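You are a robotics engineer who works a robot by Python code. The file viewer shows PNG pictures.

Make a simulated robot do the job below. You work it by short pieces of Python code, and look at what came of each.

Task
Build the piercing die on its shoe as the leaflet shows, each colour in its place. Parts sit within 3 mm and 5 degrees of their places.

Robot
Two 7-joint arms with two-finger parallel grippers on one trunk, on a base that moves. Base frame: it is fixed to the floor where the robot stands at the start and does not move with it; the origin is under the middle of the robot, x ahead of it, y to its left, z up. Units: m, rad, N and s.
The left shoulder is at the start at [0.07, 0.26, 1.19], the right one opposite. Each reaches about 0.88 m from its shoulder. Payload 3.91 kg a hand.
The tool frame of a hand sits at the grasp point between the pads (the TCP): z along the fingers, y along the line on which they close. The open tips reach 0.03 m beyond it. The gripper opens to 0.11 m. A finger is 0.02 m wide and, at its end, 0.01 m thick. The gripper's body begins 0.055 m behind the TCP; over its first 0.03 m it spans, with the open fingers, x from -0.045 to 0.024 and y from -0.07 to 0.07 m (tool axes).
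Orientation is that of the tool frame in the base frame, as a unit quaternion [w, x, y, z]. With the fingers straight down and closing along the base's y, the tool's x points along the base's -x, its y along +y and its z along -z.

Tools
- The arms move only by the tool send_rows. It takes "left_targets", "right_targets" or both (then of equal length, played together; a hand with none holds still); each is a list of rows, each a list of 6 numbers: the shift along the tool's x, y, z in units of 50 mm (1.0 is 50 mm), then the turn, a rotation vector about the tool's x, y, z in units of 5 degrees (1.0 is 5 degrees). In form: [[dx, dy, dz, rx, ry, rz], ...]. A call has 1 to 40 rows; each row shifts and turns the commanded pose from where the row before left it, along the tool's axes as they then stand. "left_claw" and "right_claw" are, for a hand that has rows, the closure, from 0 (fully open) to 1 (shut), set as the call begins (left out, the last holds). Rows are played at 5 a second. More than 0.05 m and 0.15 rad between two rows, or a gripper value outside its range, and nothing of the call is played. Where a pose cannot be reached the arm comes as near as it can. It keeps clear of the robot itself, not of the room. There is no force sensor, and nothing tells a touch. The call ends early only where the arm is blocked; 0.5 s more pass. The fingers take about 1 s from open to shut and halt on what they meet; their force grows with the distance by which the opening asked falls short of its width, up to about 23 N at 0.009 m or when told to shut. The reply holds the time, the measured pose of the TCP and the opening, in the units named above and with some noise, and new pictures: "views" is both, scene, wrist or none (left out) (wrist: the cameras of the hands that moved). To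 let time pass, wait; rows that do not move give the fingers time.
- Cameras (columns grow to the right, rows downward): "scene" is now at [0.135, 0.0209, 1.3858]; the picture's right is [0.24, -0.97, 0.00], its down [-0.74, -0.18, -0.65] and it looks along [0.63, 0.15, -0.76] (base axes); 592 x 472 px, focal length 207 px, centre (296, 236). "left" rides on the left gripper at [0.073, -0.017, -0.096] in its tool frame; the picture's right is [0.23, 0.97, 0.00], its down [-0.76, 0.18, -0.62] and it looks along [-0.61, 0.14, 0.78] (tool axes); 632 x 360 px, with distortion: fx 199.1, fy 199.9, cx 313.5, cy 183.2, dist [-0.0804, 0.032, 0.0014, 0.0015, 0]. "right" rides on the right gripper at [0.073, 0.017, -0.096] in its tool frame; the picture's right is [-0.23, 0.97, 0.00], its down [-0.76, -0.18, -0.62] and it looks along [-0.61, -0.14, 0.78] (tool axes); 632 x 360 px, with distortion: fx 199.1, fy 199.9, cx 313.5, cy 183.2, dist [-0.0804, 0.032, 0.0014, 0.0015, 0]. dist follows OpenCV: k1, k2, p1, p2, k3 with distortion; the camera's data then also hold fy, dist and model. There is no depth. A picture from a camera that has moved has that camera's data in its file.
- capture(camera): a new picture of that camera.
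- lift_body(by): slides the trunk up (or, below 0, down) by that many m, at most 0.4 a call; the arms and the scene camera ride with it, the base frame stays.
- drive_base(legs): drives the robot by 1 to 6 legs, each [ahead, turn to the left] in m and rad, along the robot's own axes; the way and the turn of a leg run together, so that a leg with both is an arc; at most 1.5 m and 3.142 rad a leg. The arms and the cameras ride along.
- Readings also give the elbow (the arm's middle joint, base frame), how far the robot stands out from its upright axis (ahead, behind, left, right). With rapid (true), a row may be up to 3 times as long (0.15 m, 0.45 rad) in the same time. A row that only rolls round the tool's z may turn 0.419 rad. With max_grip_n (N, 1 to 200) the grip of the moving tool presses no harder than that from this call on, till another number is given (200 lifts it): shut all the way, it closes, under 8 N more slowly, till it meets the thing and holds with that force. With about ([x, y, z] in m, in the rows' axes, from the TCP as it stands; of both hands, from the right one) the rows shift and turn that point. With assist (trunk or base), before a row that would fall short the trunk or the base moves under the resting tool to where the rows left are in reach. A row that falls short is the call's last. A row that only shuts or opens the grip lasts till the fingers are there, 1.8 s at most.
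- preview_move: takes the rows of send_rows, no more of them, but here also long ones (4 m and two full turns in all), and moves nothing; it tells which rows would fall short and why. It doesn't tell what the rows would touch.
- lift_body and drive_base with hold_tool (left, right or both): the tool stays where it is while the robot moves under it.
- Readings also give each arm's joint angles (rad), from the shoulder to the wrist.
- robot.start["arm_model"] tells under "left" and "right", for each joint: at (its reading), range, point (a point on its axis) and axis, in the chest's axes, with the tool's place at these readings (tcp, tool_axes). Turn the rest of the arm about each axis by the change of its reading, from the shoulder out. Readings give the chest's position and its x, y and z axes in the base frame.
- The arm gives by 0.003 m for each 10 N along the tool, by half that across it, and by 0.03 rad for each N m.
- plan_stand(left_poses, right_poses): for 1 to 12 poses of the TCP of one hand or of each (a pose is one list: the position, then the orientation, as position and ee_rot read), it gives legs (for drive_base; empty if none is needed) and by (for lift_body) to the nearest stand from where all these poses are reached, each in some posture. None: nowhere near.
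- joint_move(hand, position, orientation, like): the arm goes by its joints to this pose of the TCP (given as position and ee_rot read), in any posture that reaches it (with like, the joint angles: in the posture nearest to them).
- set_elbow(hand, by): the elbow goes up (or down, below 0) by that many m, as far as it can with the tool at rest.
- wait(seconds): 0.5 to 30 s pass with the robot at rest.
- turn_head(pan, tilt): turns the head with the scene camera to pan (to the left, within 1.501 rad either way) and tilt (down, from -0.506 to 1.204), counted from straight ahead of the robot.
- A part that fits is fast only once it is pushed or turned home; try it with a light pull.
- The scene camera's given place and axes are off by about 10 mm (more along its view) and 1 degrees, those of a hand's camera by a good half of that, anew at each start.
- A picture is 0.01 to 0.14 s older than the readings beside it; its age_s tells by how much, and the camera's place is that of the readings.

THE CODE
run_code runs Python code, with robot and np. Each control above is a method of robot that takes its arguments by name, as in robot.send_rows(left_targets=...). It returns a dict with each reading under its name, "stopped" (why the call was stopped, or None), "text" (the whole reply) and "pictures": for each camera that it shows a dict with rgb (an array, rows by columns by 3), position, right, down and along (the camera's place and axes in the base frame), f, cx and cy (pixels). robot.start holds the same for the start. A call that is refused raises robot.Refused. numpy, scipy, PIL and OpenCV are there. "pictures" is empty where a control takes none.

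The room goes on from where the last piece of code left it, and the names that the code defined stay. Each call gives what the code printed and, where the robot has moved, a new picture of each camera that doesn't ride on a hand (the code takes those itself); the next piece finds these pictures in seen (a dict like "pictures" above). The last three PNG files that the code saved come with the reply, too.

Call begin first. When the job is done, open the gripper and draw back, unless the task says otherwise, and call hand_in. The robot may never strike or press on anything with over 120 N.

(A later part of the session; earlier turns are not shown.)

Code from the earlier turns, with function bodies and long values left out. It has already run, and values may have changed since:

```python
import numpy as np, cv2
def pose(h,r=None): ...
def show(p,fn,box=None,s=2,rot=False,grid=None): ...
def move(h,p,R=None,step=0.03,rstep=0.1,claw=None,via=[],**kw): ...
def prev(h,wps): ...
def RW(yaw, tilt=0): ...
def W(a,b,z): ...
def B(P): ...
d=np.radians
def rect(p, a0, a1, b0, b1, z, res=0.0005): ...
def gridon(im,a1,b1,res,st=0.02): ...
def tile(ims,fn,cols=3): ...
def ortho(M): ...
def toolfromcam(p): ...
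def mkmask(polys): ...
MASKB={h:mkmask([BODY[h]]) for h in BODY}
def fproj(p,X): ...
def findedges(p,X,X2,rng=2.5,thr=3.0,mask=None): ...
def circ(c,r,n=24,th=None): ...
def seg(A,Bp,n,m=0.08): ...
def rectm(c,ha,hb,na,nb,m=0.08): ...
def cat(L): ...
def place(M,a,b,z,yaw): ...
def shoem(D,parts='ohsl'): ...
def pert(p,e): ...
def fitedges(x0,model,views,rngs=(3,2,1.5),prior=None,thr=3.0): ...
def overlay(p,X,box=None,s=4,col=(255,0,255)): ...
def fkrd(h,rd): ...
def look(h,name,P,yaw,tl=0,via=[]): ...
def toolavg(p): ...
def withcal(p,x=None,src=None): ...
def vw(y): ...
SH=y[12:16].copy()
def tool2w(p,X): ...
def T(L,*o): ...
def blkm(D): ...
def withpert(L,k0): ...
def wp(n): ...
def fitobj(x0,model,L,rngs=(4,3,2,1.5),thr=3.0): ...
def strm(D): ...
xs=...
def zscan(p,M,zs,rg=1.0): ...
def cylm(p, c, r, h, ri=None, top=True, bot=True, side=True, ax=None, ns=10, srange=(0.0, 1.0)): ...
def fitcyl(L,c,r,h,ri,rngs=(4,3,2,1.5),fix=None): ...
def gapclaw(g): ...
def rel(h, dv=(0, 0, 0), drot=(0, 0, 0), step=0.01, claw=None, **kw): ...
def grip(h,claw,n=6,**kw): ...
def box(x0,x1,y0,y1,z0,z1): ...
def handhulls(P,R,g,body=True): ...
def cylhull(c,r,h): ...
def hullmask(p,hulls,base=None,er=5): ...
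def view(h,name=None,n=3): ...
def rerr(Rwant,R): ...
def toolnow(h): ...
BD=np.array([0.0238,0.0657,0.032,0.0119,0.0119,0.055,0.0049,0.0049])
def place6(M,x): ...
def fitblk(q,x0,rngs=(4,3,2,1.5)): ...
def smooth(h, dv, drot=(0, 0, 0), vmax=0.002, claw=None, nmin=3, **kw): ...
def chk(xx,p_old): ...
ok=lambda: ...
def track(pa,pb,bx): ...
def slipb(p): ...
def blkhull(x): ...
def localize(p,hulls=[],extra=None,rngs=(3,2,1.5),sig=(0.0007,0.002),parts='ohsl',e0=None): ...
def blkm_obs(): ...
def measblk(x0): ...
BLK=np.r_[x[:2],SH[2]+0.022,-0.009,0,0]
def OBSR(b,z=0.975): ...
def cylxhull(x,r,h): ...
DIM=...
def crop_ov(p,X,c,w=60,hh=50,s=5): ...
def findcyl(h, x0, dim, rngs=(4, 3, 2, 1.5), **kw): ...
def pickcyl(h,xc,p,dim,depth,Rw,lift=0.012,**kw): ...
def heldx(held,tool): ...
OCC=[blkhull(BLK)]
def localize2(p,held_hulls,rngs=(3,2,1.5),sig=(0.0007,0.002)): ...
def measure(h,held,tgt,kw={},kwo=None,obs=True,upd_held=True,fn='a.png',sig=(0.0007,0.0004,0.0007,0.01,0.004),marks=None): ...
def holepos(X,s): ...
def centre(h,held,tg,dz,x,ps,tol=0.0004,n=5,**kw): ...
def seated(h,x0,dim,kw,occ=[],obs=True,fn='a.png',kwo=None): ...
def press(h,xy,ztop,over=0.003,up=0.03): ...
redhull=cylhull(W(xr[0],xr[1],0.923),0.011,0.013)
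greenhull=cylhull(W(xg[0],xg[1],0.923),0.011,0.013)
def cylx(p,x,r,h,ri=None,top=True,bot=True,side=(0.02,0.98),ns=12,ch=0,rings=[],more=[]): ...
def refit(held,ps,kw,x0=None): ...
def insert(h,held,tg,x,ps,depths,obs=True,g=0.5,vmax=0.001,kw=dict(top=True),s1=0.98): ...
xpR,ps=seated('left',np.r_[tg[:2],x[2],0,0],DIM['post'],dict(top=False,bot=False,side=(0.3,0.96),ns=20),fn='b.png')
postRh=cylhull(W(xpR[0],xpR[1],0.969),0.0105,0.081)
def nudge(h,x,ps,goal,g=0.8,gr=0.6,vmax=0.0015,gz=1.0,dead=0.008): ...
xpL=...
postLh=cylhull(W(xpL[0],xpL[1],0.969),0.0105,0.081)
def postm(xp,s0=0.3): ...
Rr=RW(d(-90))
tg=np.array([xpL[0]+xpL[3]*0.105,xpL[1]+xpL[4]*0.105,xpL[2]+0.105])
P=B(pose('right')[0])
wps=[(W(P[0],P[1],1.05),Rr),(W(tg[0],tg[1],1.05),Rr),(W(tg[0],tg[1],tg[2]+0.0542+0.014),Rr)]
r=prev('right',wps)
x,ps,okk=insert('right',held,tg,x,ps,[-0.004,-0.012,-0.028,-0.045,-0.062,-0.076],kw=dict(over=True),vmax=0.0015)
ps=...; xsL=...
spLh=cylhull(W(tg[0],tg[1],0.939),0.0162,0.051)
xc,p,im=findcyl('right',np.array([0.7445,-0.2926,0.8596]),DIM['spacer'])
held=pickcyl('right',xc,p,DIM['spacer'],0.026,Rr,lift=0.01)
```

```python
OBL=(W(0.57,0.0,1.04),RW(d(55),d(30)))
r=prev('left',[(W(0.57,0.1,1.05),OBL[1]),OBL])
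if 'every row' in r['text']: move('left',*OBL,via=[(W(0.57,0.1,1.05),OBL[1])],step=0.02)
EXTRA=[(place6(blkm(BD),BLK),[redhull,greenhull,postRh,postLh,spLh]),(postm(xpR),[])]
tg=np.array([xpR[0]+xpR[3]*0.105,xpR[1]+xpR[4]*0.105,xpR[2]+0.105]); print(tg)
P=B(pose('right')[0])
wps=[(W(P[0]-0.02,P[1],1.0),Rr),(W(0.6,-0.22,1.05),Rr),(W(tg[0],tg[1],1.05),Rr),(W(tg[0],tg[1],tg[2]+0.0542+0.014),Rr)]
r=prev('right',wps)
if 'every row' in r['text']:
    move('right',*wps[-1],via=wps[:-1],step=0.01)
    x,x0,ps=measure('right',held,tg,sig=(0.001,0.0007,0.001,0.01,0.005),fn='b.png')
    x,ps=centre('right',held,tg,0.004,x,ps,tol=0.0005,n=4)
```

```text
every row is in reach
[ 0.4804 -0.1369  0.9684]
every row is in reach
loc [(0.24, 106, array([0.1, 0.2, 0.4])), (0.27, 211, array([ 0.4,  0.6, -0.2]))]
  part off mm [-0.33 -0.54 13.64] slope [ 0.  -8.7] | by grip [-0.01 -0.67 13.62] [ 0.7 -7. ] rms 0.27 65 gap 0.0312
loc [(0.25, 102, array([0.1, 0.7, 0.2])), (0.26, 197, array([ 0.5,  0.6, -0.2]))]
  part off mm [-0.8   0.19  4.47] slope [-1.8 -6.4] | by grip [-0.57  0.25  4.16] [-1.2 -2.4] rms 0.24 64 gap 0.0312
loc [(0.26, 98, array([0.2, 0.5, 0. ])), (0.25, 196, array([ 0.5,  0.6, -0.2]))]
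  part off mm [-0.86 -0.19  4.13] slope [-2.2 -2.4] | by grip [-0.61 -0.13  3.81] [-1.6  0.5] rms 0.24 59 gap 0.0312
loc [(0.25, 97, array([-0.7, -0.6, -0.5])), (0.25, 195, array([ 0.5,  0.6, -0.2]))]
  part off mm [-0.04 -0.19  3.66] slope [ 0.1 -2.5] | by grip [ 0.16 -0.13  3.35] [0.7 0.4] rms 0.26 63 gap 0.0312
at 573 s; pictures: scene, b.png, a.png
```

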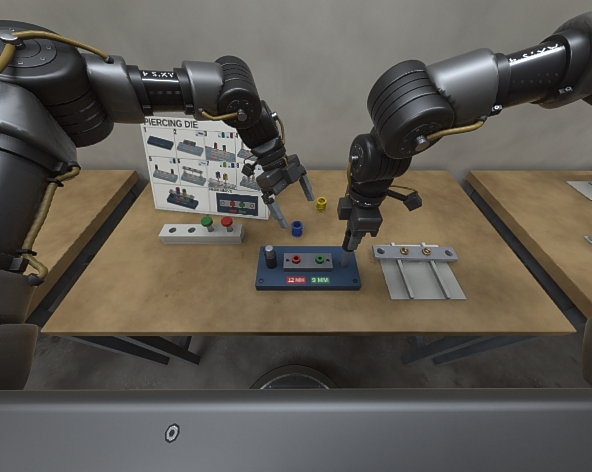

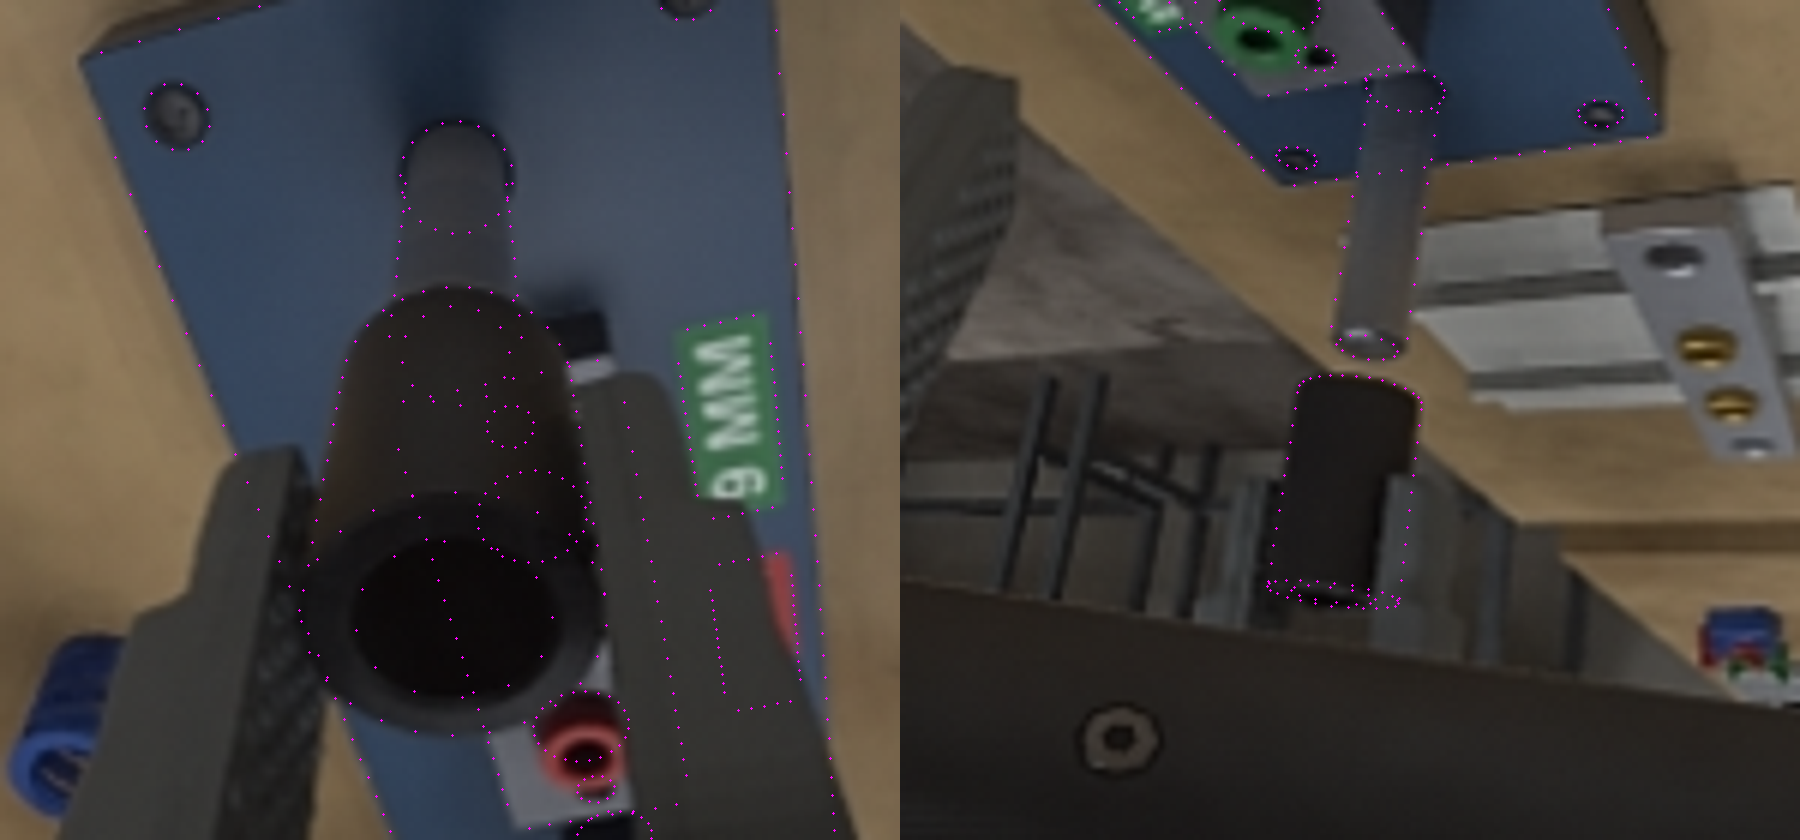

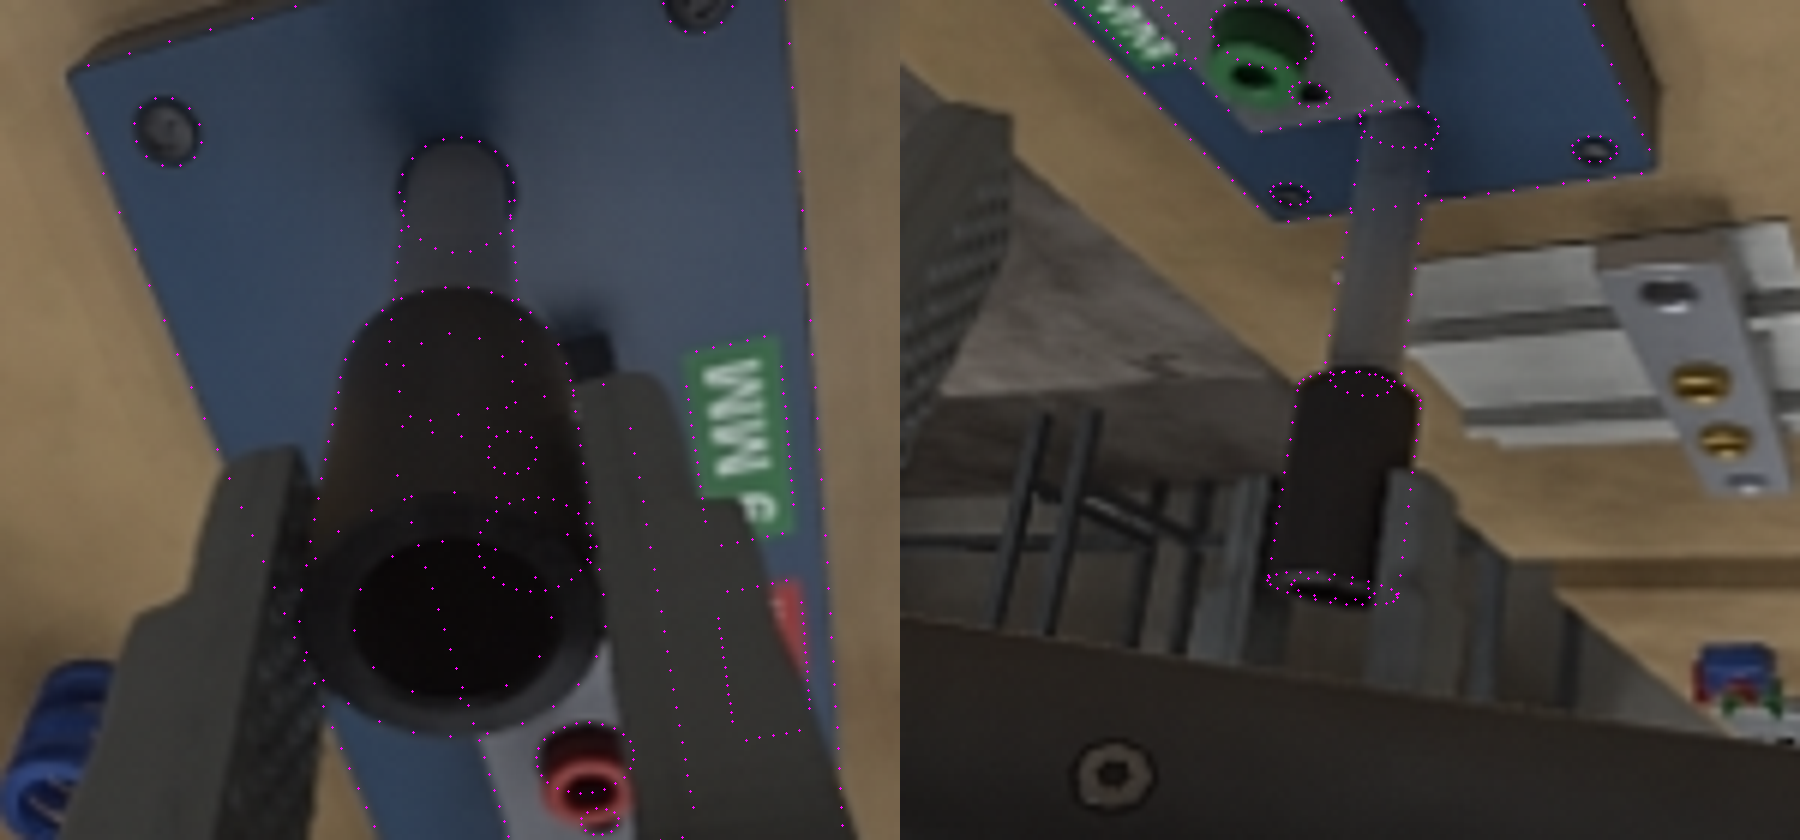

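```python
x,ps,okk=insert('right',held,tg,x,ps,[-0.004,-0.012,-0.028,-0.045,-0.062,-0.0775],kw=dict(over=True),vmax=0.0015)
if x[2]-tg[2]<-0.074:
    grip('right',gapclaw(0.06),5)
    rel('right',(0,0,0.09),step=0.012)
    xsR,ps=seated('right',np.r_[tg[:2],SH[2]+0.001,0,0],(0.0158,0.0502,None),dict(),occ=[cylhull(W(tg[0],tg[1],0.969),0.010,0.029)],fn='b.png')
```

```text
loc [(0.25, 96, array([-0.1,  0.4, -0.4])), (0.26, 193, array([ 0.5,  0.7, -0.2]))]
  part off mm [ 0.2   0.1  -3.57] slope [-0.7  1.4] | by grip [ 0.3  -0.06 -3.35] [-0.2 -0. ] rms 0.26 66 gap 0.0312
loc [(0.24, 95, array([-0.6,  0.2,  0. ])), (0.25, 192, array([ 0.5,  0.7, -0.2]))]
  part off mm [  0.34  -0.09 -12.01] slope [ 0.6 -0.7] | by grip [  0.51  -0.15 -12.1 ] [0.8 0.9] rms 0.24 65 gap 0.0312
loc [(0.23, 87, array([-0.3, -0.7,  0.1])), (0.25, 186, array([ 0.5,  0.6, -0.2]))]
  part off mm [  0.92  -0.2  -28.88] slope [ 0.9 -4.2] | by grip [  1.11  -0.11 -29.39] [1.3 1.4] rms 0.21 63 gap 0.0312
loc [(0.23, 80, array([0.4, 0.1, 0.3])), (0.25, 181, array([ 0.6,  0.6, -0.2]))]
  part off mm [  0.51   0.39 -45.12] slope [ 0.3 -1.3] | by grip [  0.61   0.49 -45.46] [-0.  1.] rms 0.19 61 gap 0.0312
loc [(0.23, 77, array([-1. ,  0.2,  0.2])), (0.26, 176, array([ 0.6,  0.7, -0.2]))]
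  part off mm [ -0.01   0.26 -61.67] slope [-0.6 -5.6] | by grip [  0.13   0.45 -62.27] [-0.   0.6] rms 0.28 58 gap 0.0312
loc [(0.25, 85, array([ 0.2, -0. , -0.9])), (0.26, 165, array([ 0.6,  0.6, -0.1]))]
  part off mm [  0.55  -0.35 -77.24] slope [-1.1 23.5] | by grip [  0.6    0.06 -77.79] [-1.4  1.6] rms 0.3 43 gap 0.0312
CHECK: resists or slid
gap 0.0603
loc [(0.23, 154, array([ 0.1,  0.2, -0.4])), (0.26, 188, array([ 1.3,  0.7, -0.4]))]
seated [ 0.481  -0.1369  0.8896  0.0023  0.0031] off mm [0.6 0.  0.1 2.3 3.1] 0.26 98
at 601 s; pictures: scene, a.png, b.png
```

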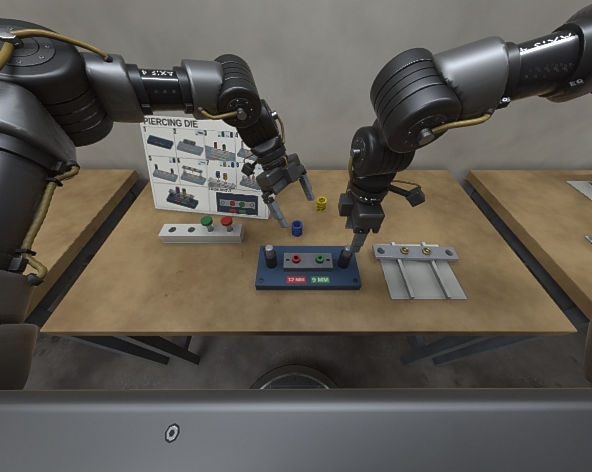

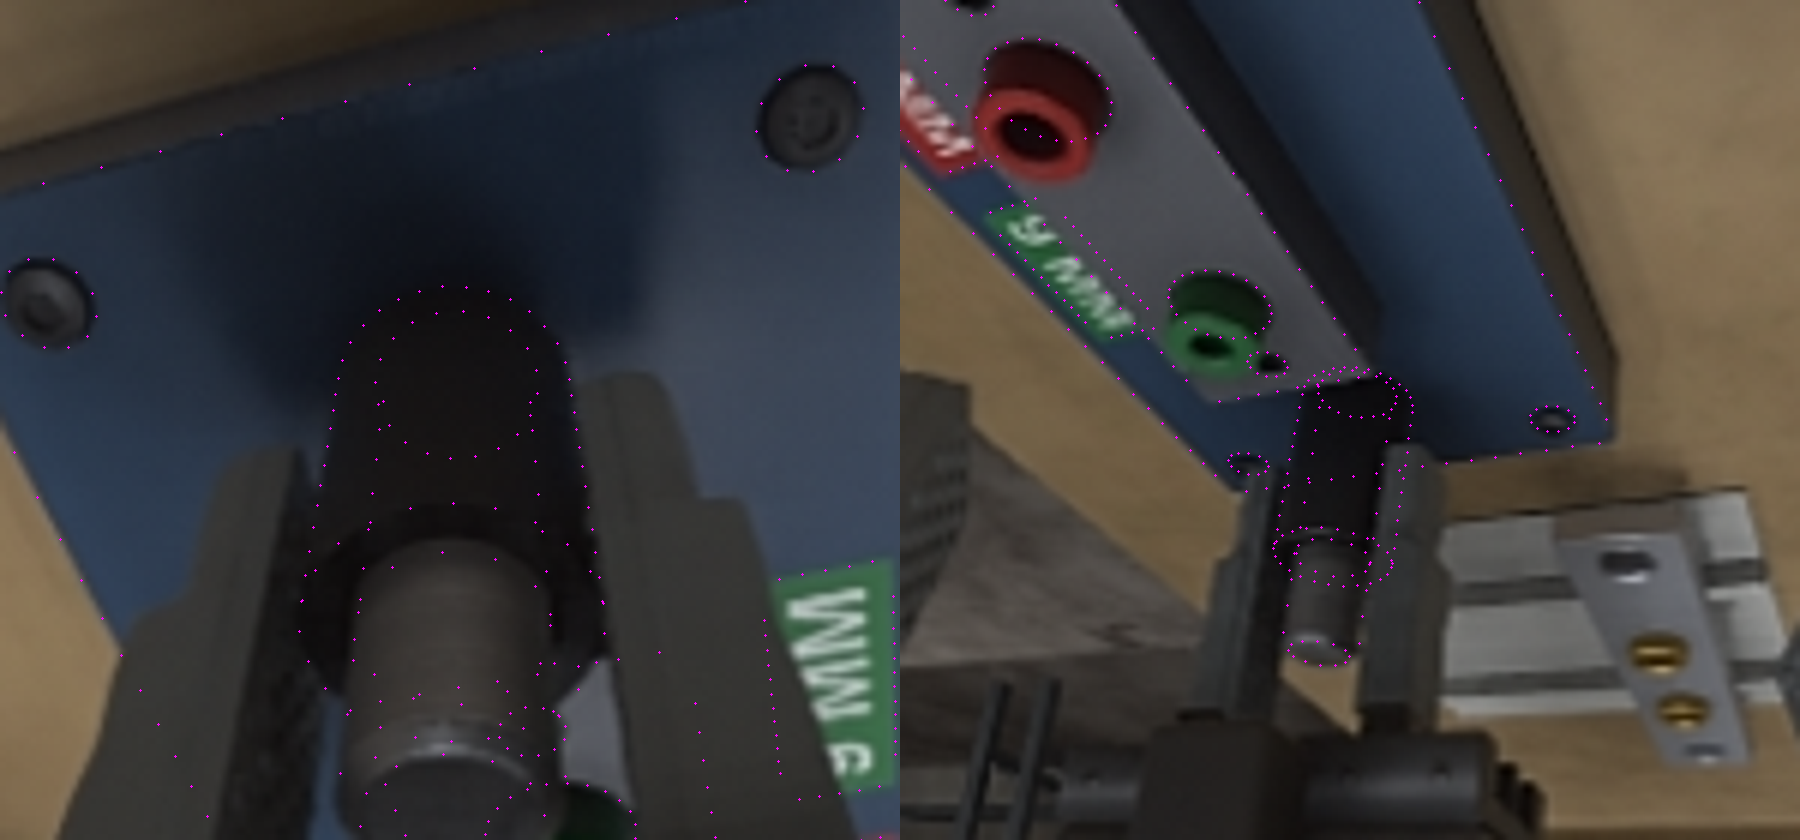

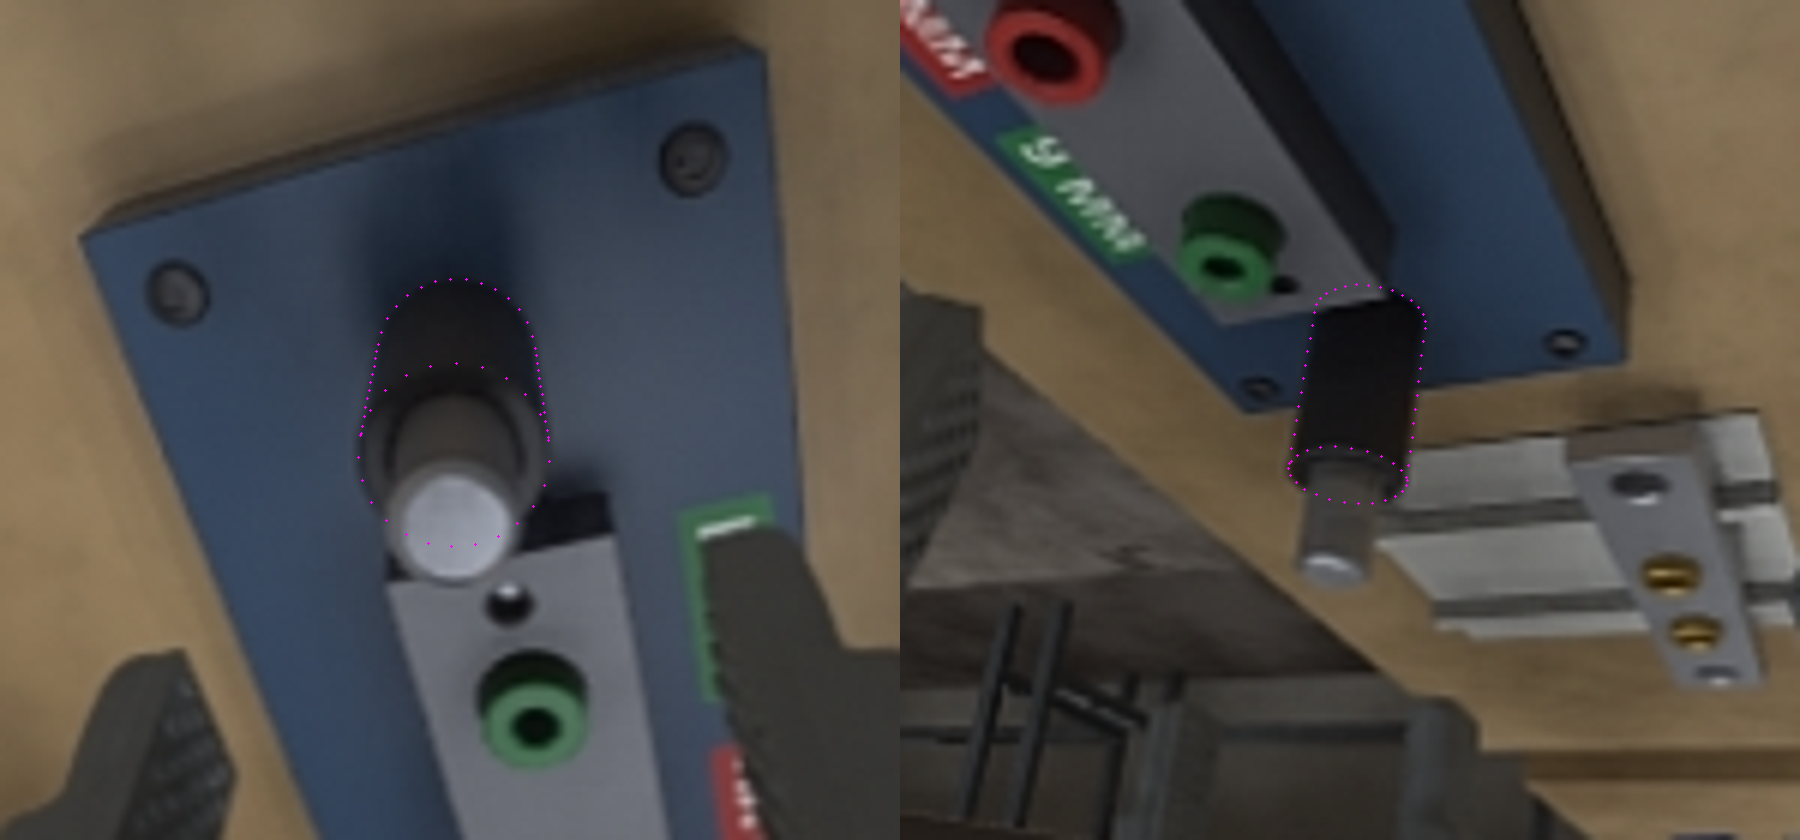

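```python
spRh=cylhull(W(tg[0],tg[1],0.94),0.0162,0.052); OCC.append(spRh)
move('left',W(0.50,0.22,1.06),RW(d(80),d(20)),via=[(W(0.57,0.1,1.06),OBL[1])],step=0.025)
ims=[];BV=[]
for s in (0.032,-0.032):
    c=holepos(xs,s)
    move('right',W(c[0]+0.019,c[1]+0.066,0.94),Rr,via=([(W(0.50,-0.2,1.04),Rr),(W(c[0]+0.019,c[1]+0.066,1.02),Rr)] if s>0 else []),step=0.02,claw=gapclaw(0.066))
    p=view('right',n=5); BV.append(p)
    ims.append(np.clip((rect(p,c[0]-0.02,c[0]+0.02,c[1]-0.02,c[1]+0.02,0.88,res=0.00006)/255.)**0.6*255,0,255).astype(np.uint8))
tile(ims,'a.png',2)
```

```text
at 609 s; pictures: scene, a.png
```

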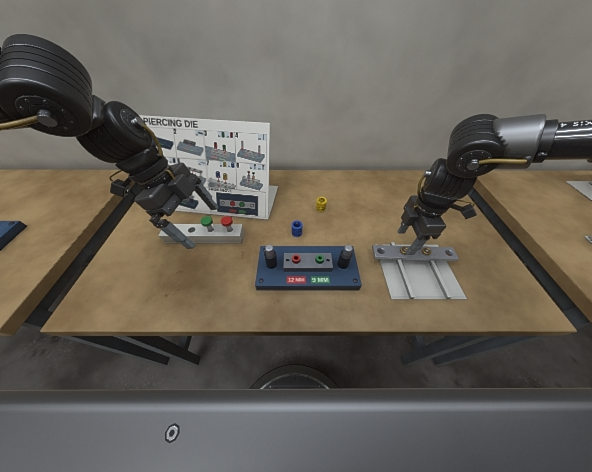

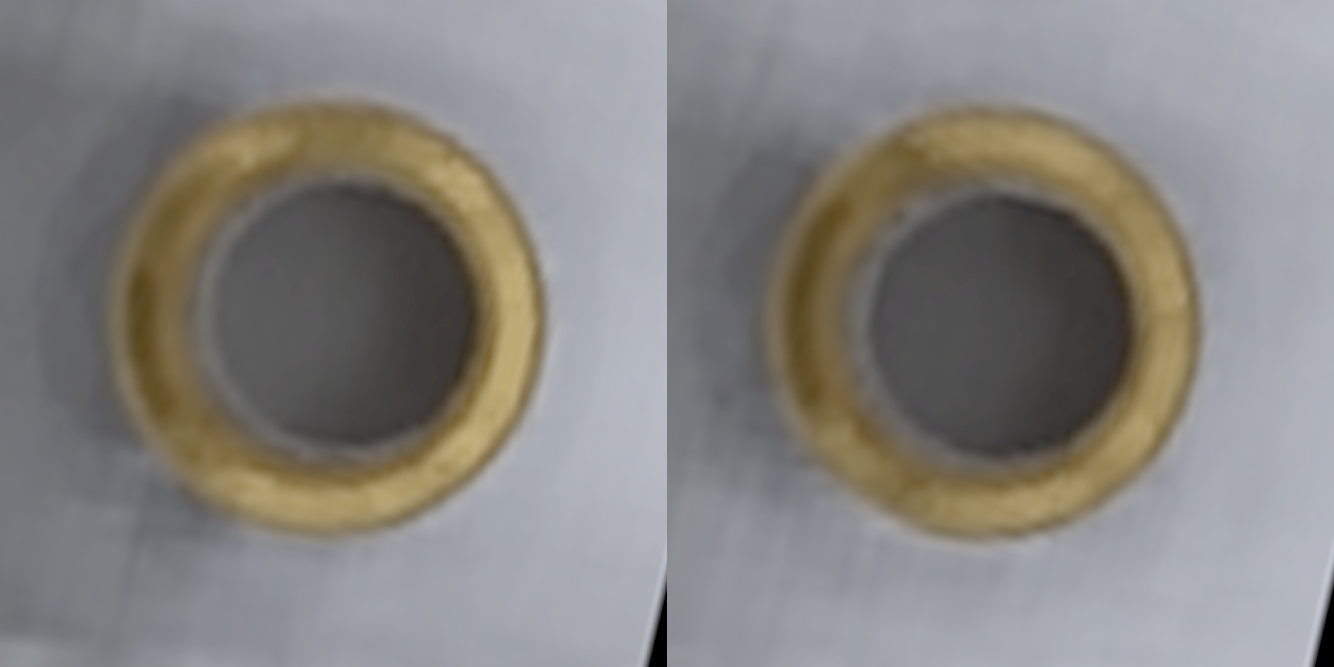

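```python
STD=np.array([0.0214,0.1195,0.1,0.0117,0.0117,0.032,0.0079,0.0091,0.0091])
def strm(D=STD):
    return cat([rectm((0,0,0),D[0],D[1],8,40,0.03),circ((0,D[2],0),D[3]),circ((0,-D[2],0),D[4]),circ((0,D[5],D[6]),D[7]),circ((0,-D[5],D[6]),D[8])])
def findstr(x0,full=False):
    p=view('right'); q=dict(p)
    if full: q['mask']=MASKB['right']
    x,rms,n=fitedges(x0,lambda x:place(strm(),*x),lambda x:[q],rngs=(3,2,1.5),prior=lambda x:(x[2:3]-x0[2])/0.001)
    print('strip',x,round(rms,2),n,'diff mm',(x[:3]-B(p['tool'][0]))*1000,'rot',rerr(RW(-np.pi/2+x[3]),p['tool'][1])); return x,p
Rs=RW(-np.pi/2+xs[3])
move('right',W(xs[0],xs[1],0.94),Rs,step=0.02)
xq,p=findstr(xs[:4])
for z in (0.915,0.8985,0.8985):
    rel('right',np.r_[xq[:2],z]-B(p['tool'][0]),rerr(RW(-np.pi/2+xq[3]),p['tool'][1])*0.6,step=0.006)
    xq,p=findstr(xq)
grip('right',gapclaw(0.049),4); grip('right',1.0,8)
xq,p0=findstr(xq,True)
smooth('right',(0,0,0.003),vmax=0.001); smooth('right',(0,0,0.004),vmax=0.001)
xq2,p=findstr(xq+[0,0,0.005,0],True)
tile([overlay(q,place(strm(),*x_)[0],(170,0,420,250),4) for q,x_ in((p0,xq),(p,xq2))],'a.png',2)
```

```text
strip [ 0.5256 -0.3567  0.8852 -0.0363] 0.28 131 diff mm [  1.6214  -0.2029 -54.3139] rot [ 0.0048 -0.001  -0.0003]
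strip [ 0.5262 -0.3578  0.8853 -0.0412] 0.32 105 diff mm [ -1.1825  -0.1771 -29.8708] rot [ 0.0044 -0.0009 -0.0041]
strip [ 0.5252 -0.3575  0.8857 -0.0409] 0.33 97 diff mm [  0.2606   1.0829 -13.472 ] rot [-0.0035 -0.0013 -0.0045]
strip [ 0.5254 -0.3583  0.8859 -0.0442] 0.3 91 diff mm [ -0.0359  -0.5849 -11.6132] rot [-0.0032 -0.0014 -0.0072]
gap 0.0491
gap 0.0441
strip [ 0.5252 -0.3578  0.8863 -0.0411] 0.3 92 diff mm [ -0.4413  -1.1564 -12.334 ] rot [-0.0038 -0.0007 -0.0058]
strip [ 0.5257 -0.3589  0.8904 -0.0431] 0.29 93 diff mm [ -0.5644  -1.6461 -11.7474] rot [-0.0044 -0.0017 -0.0073]
at 622 s; pictures: scene, a.png
```

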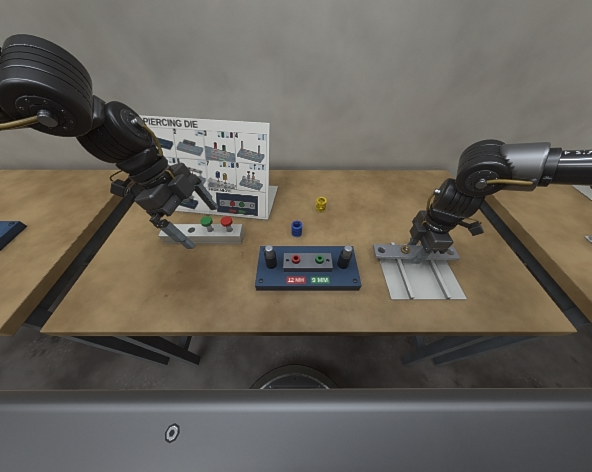

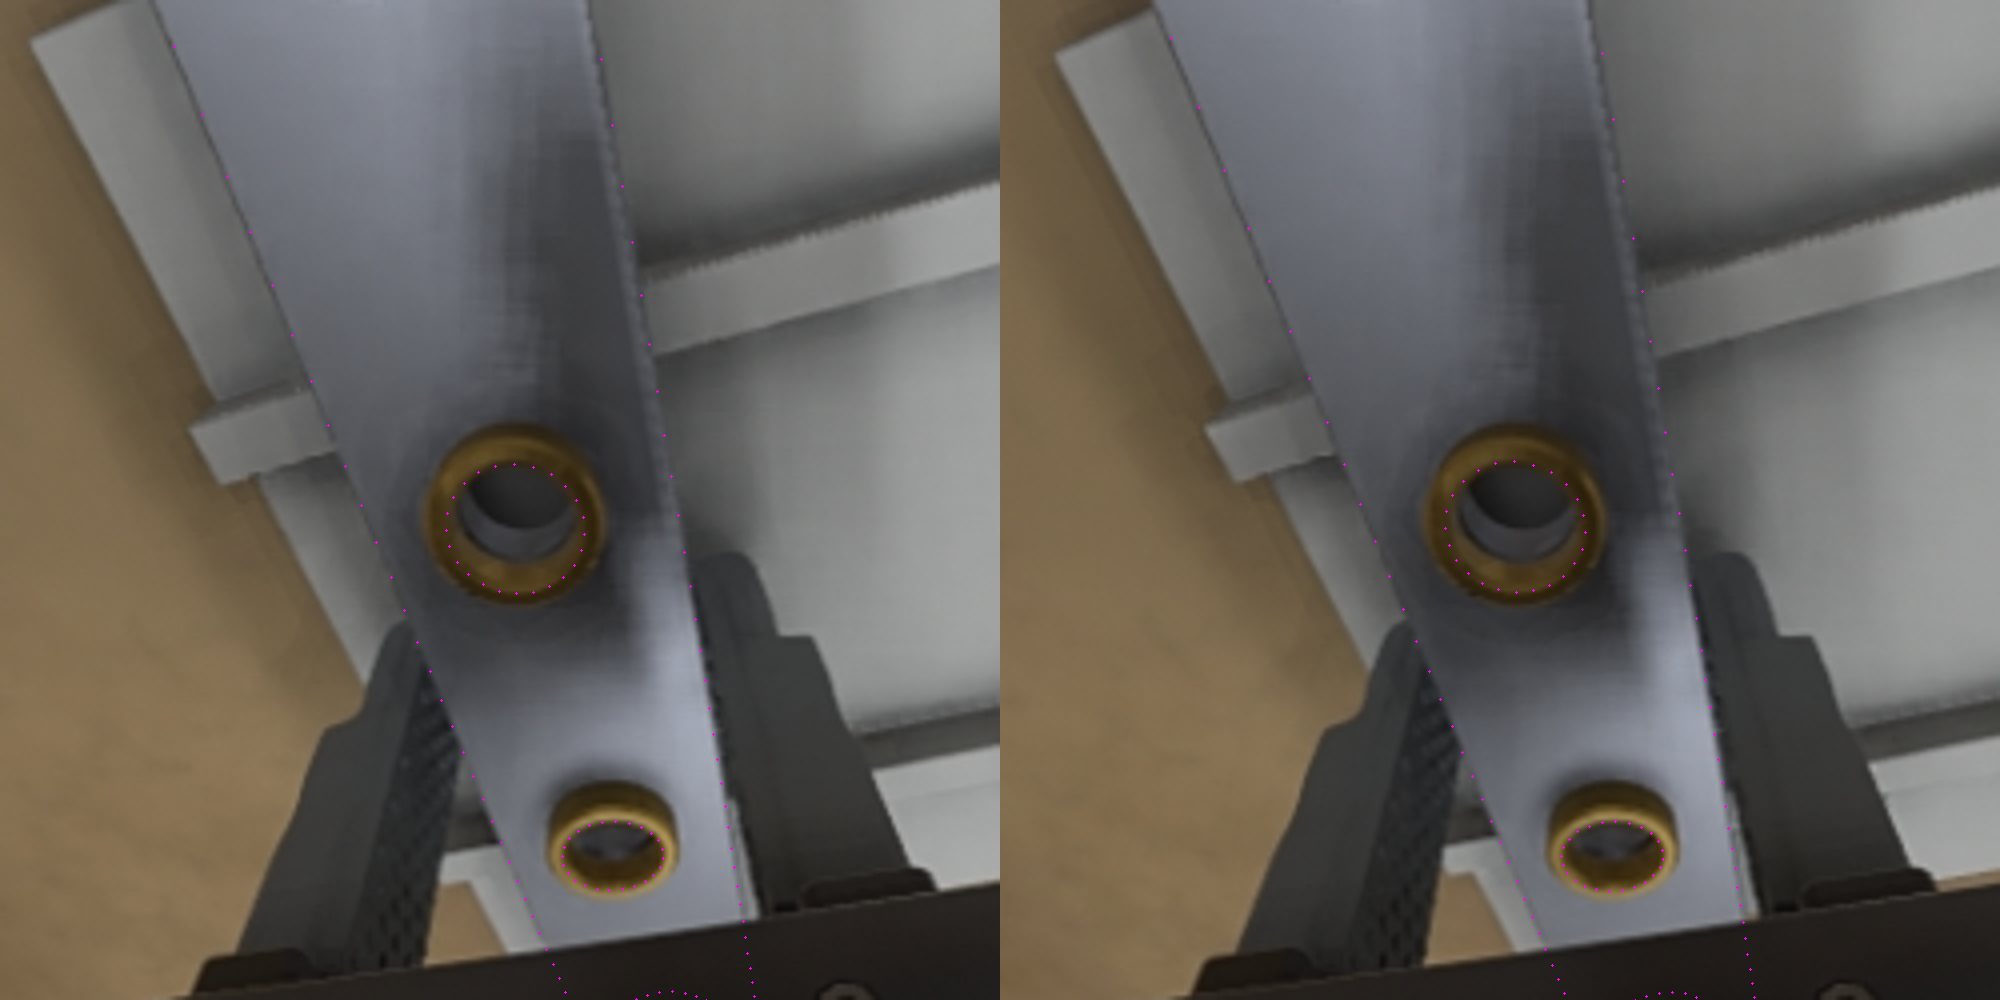

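```python
STD[0]=0.0218
def slips(p): return np.r_[track(p0,p,(274,104,324,152)),track(p0,p,(305,192,343,224))]
good=True
for dz in (0.012,0.032,0.032,0.032):
    smooth('right',(0,0,dz),vmax=0.0013); p=view('right',n=2); print(B(p['tool'][0]),slips(p),p['rd']['right_finger_gap'])
    if np.abs(slips(p)[2:]).max()>1.2: good=False; break
tgt=np.array([SH[0],SH[1],1.012])
if good:
  for i in range(3):
    dv=(tgt-B(p['tool'][0]))/(3-i); dr=rerr(RW(-np.pi/2+SH[3]+0.005),p['tool'][1])/(3-i)
    smooth('right',dv,dr,vmax=0.0033); p=view('right',n=2); print(B(p['tool'][0]),slips(p),p['rd']['right_finger_gap'])
    if np.abs(slips(p)[2:]).max()>1.2: good=False; break
show(p,'a.png',(150,0,480,250),3)
```

```text
[ 0.5261 -0.3563  0.917 ] [ 0.0072 -0.0656  0.0047  0.0121] 0.0441
[ 0.5271 -0.3558  0.9505] [-0.093  -0.0593  0.0226 -0.0165] 0.0441
[ 0.5263 -0.3561  0.9815] [-0.023   0.1697  0.0235 -0.0221] 0.0441
[ 0.5258 -0.3562  1.0142] [ 0.0344  0.2     0.0235 -0.0152] 0.0441
[ 0.5117 -0.2488  1.0152] [-0.0281  0.0468 -0.0149  0.0362] 0.0441
[ 0.4969 -0.143   1.014 ] [-0.0428 -0.1732 -0.0155  0.0621] 0.0441
[ 0.4798 -0.0384  1.0122] [ 0.2569  0.2489 -0.0028  0.0038] 0.0441
at 671 s; pictures: scene, a.png
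```

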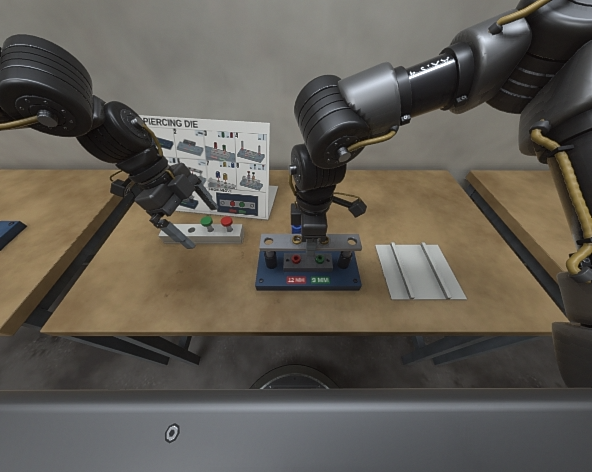

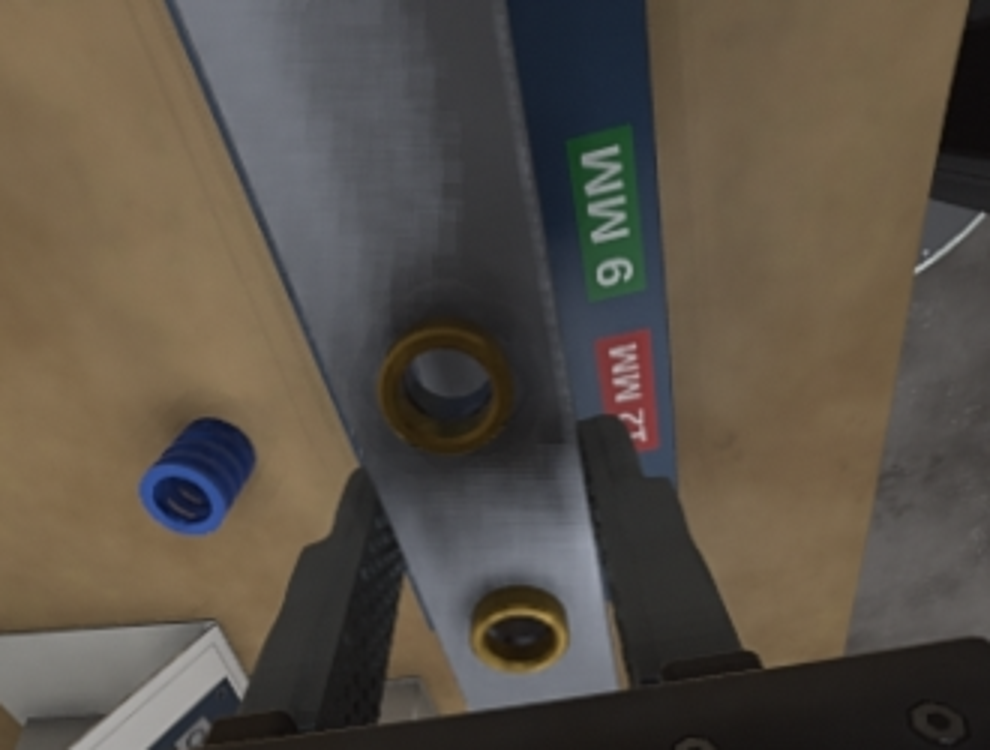

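```python
OBL=(W(0.545,0.135,1.07),RW(d(58),d(25)))
r=prev('left',[OBL])
if 'every row' in r['text']: move('left',*OBL,step=0.015)
EXTRA=[(place6(blkm(BD),BLK),[redhull,greenhull,postRh,postLh,spLh,spRh]),(postm(xpL,0.76),[]),
       (lambda p:cylx(p,xsL,0.0158,0.0502,top=False),[]),(lambda p:cylx(p,xsR,0.0158,0.0502,top=False,bot=False),[blkhull(BLK)])]
def strhull(x): return [place6((box(-.022,.022,-.12,.12,-.012,0),)*2,x)[0],place6((box(-.012,.012,-.044,.044,0,0.008),)*2,x)[0]]
def strm_obs():
    return cat([strm(),seg((-.0218,.1198,-.012),(.0218,.1198,-.012),10),seg((.0218,.1198,-.012),(.0218,-.1198,-.012),30)])
PT=np.array([[xp[0]+xp[3]*0.105,xp[1]+xp[4]*0.105,xp[2]+0.105] for xp in(xpL,xpR)]); STG=np.r_[PT.mean(0),-np.arctan2(PT[0,0]-PT[1,0],0.2)]; print(PT,STG)
HS=dict(c=np.array([-0.0005,-0.0011,-0.012]),rot=None)
def measstr(x0=None,fn='a.png'):
    pl=view('left'); pr=view('right')
    def fromtool(tool):
        tl=rerr(tool[1],RW(-np.pi/2)); return np.r_[B(tool[0])+HS['c'],tl[2]+HS.get('dy',-0.006),tl[0]+HS.get('da',-0.004),tl[1]]
    hl=strhull(fromtool(pr['tool']))
    prl=localize2(pr,hl); pll=localize2(pl,hl); x0=fromtool(prl['tool'])
    prl['mask']=MASKB['right']; pll['mask']=pll['mask0']
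    x,rms,n=fitedges(x0,lambda x:[place6(strm(),x),place6(strm_obs(),x)],lambda x:[prl,pll],rngs=(3,2,1.5),prior=lambda x:(x[4:]-x0[4:])/np.array([0.01,0.004]))
    print('loc',prl['loc'],pll['loc'])
    print('  strip off mm',np.round((x[:2]-STG[:2])*1000,2),'yaw',round((x[3]-STG[3])*1000,1),'tilt',np.round(x[4:]*1000,1),'bottom over post tops',round((x[2]-0.012-STG[2])*1000,1),'| vs grip',np.round((x-x0)*1000,1),round(rms,2),n,'slip',np.round(slips(prl),1))
    tile([overlay(q,np.vstack([M[0] for M in q['Ms']]+[place6(m,x)[0]]),bx,4) for q,m,bx in ((prl,strm(),(180,0,420,240)),(pll,strm_obs(),(190,0,430,240)))],fn,2)
    return x,prl,pll
x,prl,pll=measstr()
```

```text
every row is in reach
[[ 0.4813  0.0632  0.9684]
 [ 0.4804 -0.1369  0.9684]] [ 0.4809 -0.0369  0.9684 -0.0044]
loc (0.14, 76, array([0. , 0.3, 0.2])) (0.27, 203, array([0.7, 0.2, 0. ]))
  strip off mm [-1.62 -3.14] yaw 2.8 tilt [-6.5 -1.1] bottom over post tops 19.4 | vs grip [ 0.2 -0.5  0.3  7.9 -5.9  0.2] 0.33 206 slip [0.3 0.3 0.  0. ]
at 673 s; pictures: scene, a.png
```

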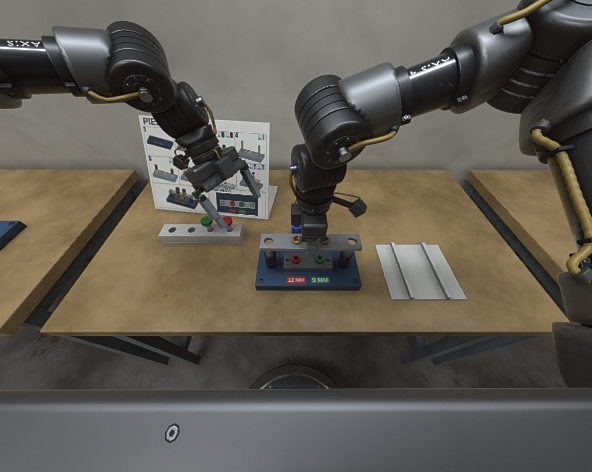

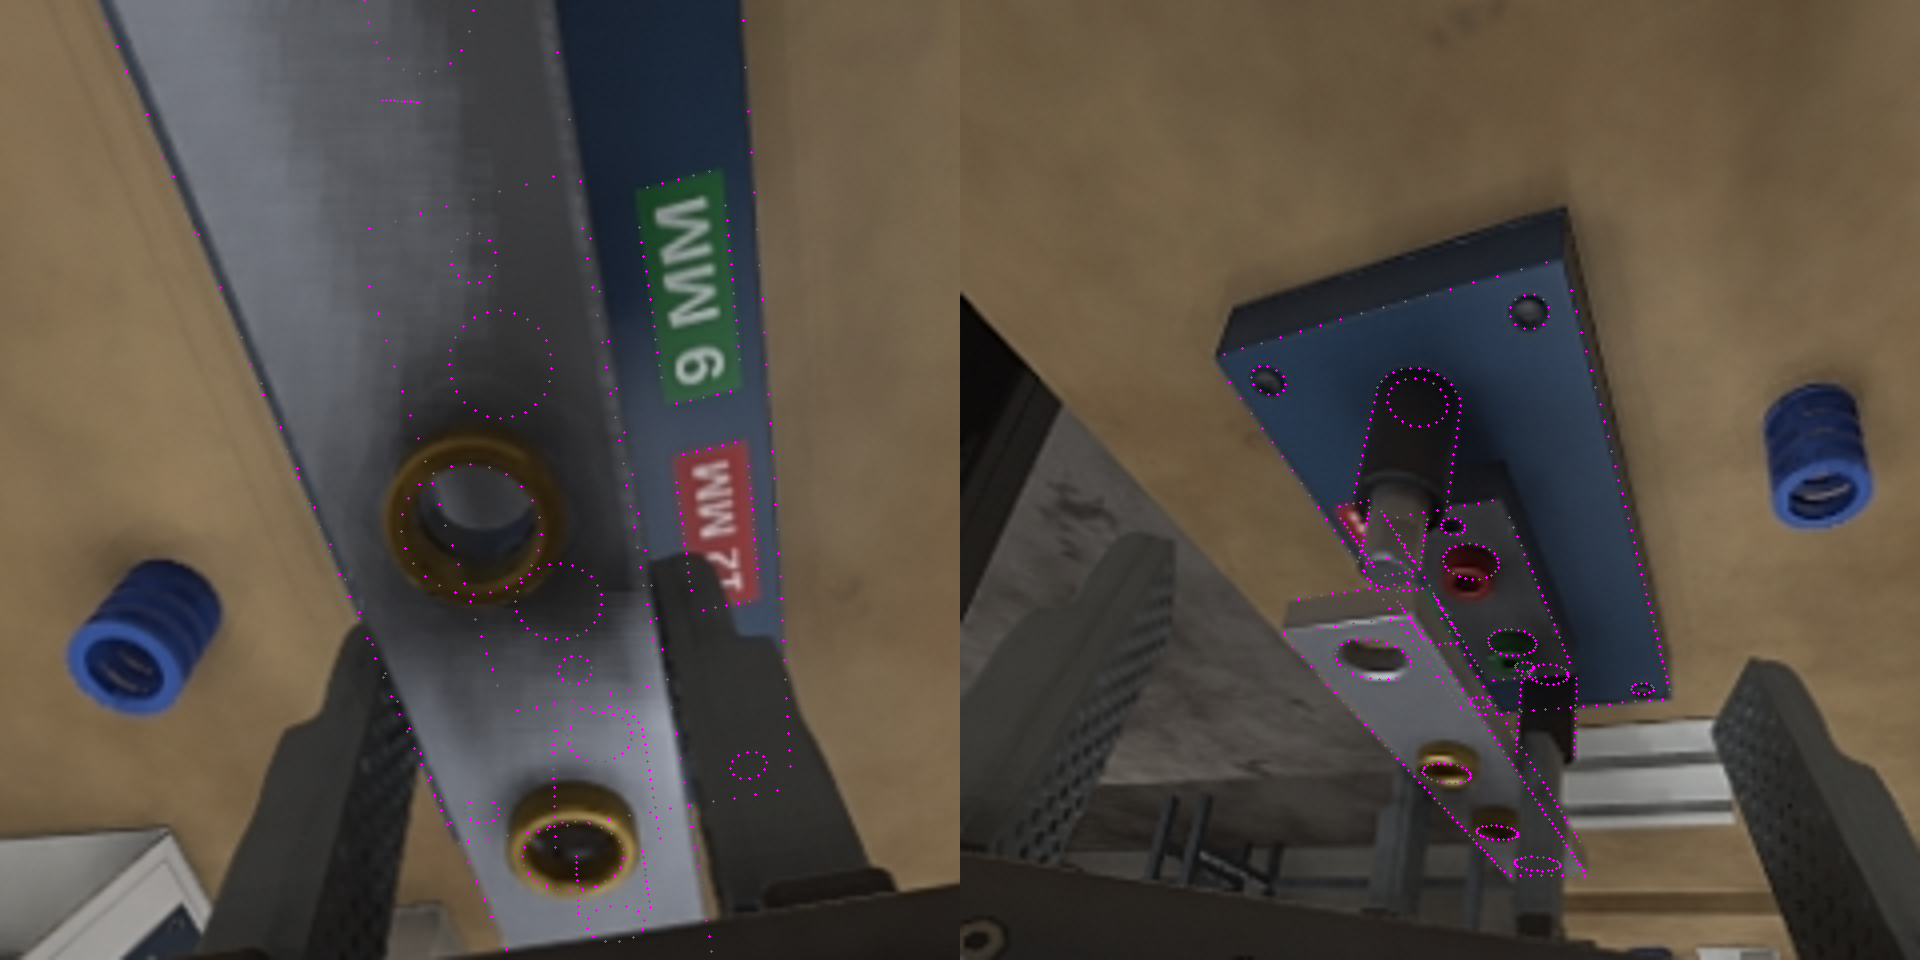

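```python
HS.update(dy=0.002,da=-0.007,c=np.array([-0.0004,-0.0015,-0.0118]))
def nudges(x,dz,g=0.8,gr=0.7,vmax=0.0011):
    e=np.array([-x[4],-x[5],STG[3]-x[3]]); rot=e*gr*(np.abs(e)>[0.004,0.008,0.003])
    dv=np.r_[(STG[:2]-x[:2])*g,STG[2]+0.012+dz-x[2]]
    smooth('right',dv,rot,vmax=vmax)
nudges(x,0.006,g=0.95); x,prl,pll=measstr()
for i in range(4):
    nudges(x,0.003,g=0.7); x,prl,pll=measstr()
    if np.hypot(*(x[:2]-STG[:2]))<0.0006 and abs(x[3]-STG[3])<0.005 and abs(x[4])<0.007: break
```

```text
loc (0.14, 84, array([-0.5,  1. ,  0.4])) (0.28, 166, array([ 0.5,  0.4, -0.1]))
  strip off mm [-0.51  0.01] yaw 0.3 tilt [-0.8  0.3] bottom over post tops 5.3 | vs grip [-0.1  0.4 -0.7 -3.1  2.4  0.7] 0.31 212 slip [0.2 0.1 0.  0. ]
loc (0.14, 79, array([ 0.4,  0.2, -0.4])) (0.28, 166, array([ 0.6,  0.4, -0.1]))
  strip off mm [-0.2  0.2] yaw 0.6 tilt [ 0.4 -2.1] bottom over post tops 4.1 | vs grip [-0.1  0.6 -0.9 -2.7  3.1  0.5] 0.31 208 slip [0.2 0.1 0.  0. ]
at 680 s; pictures: scene, a.png
```

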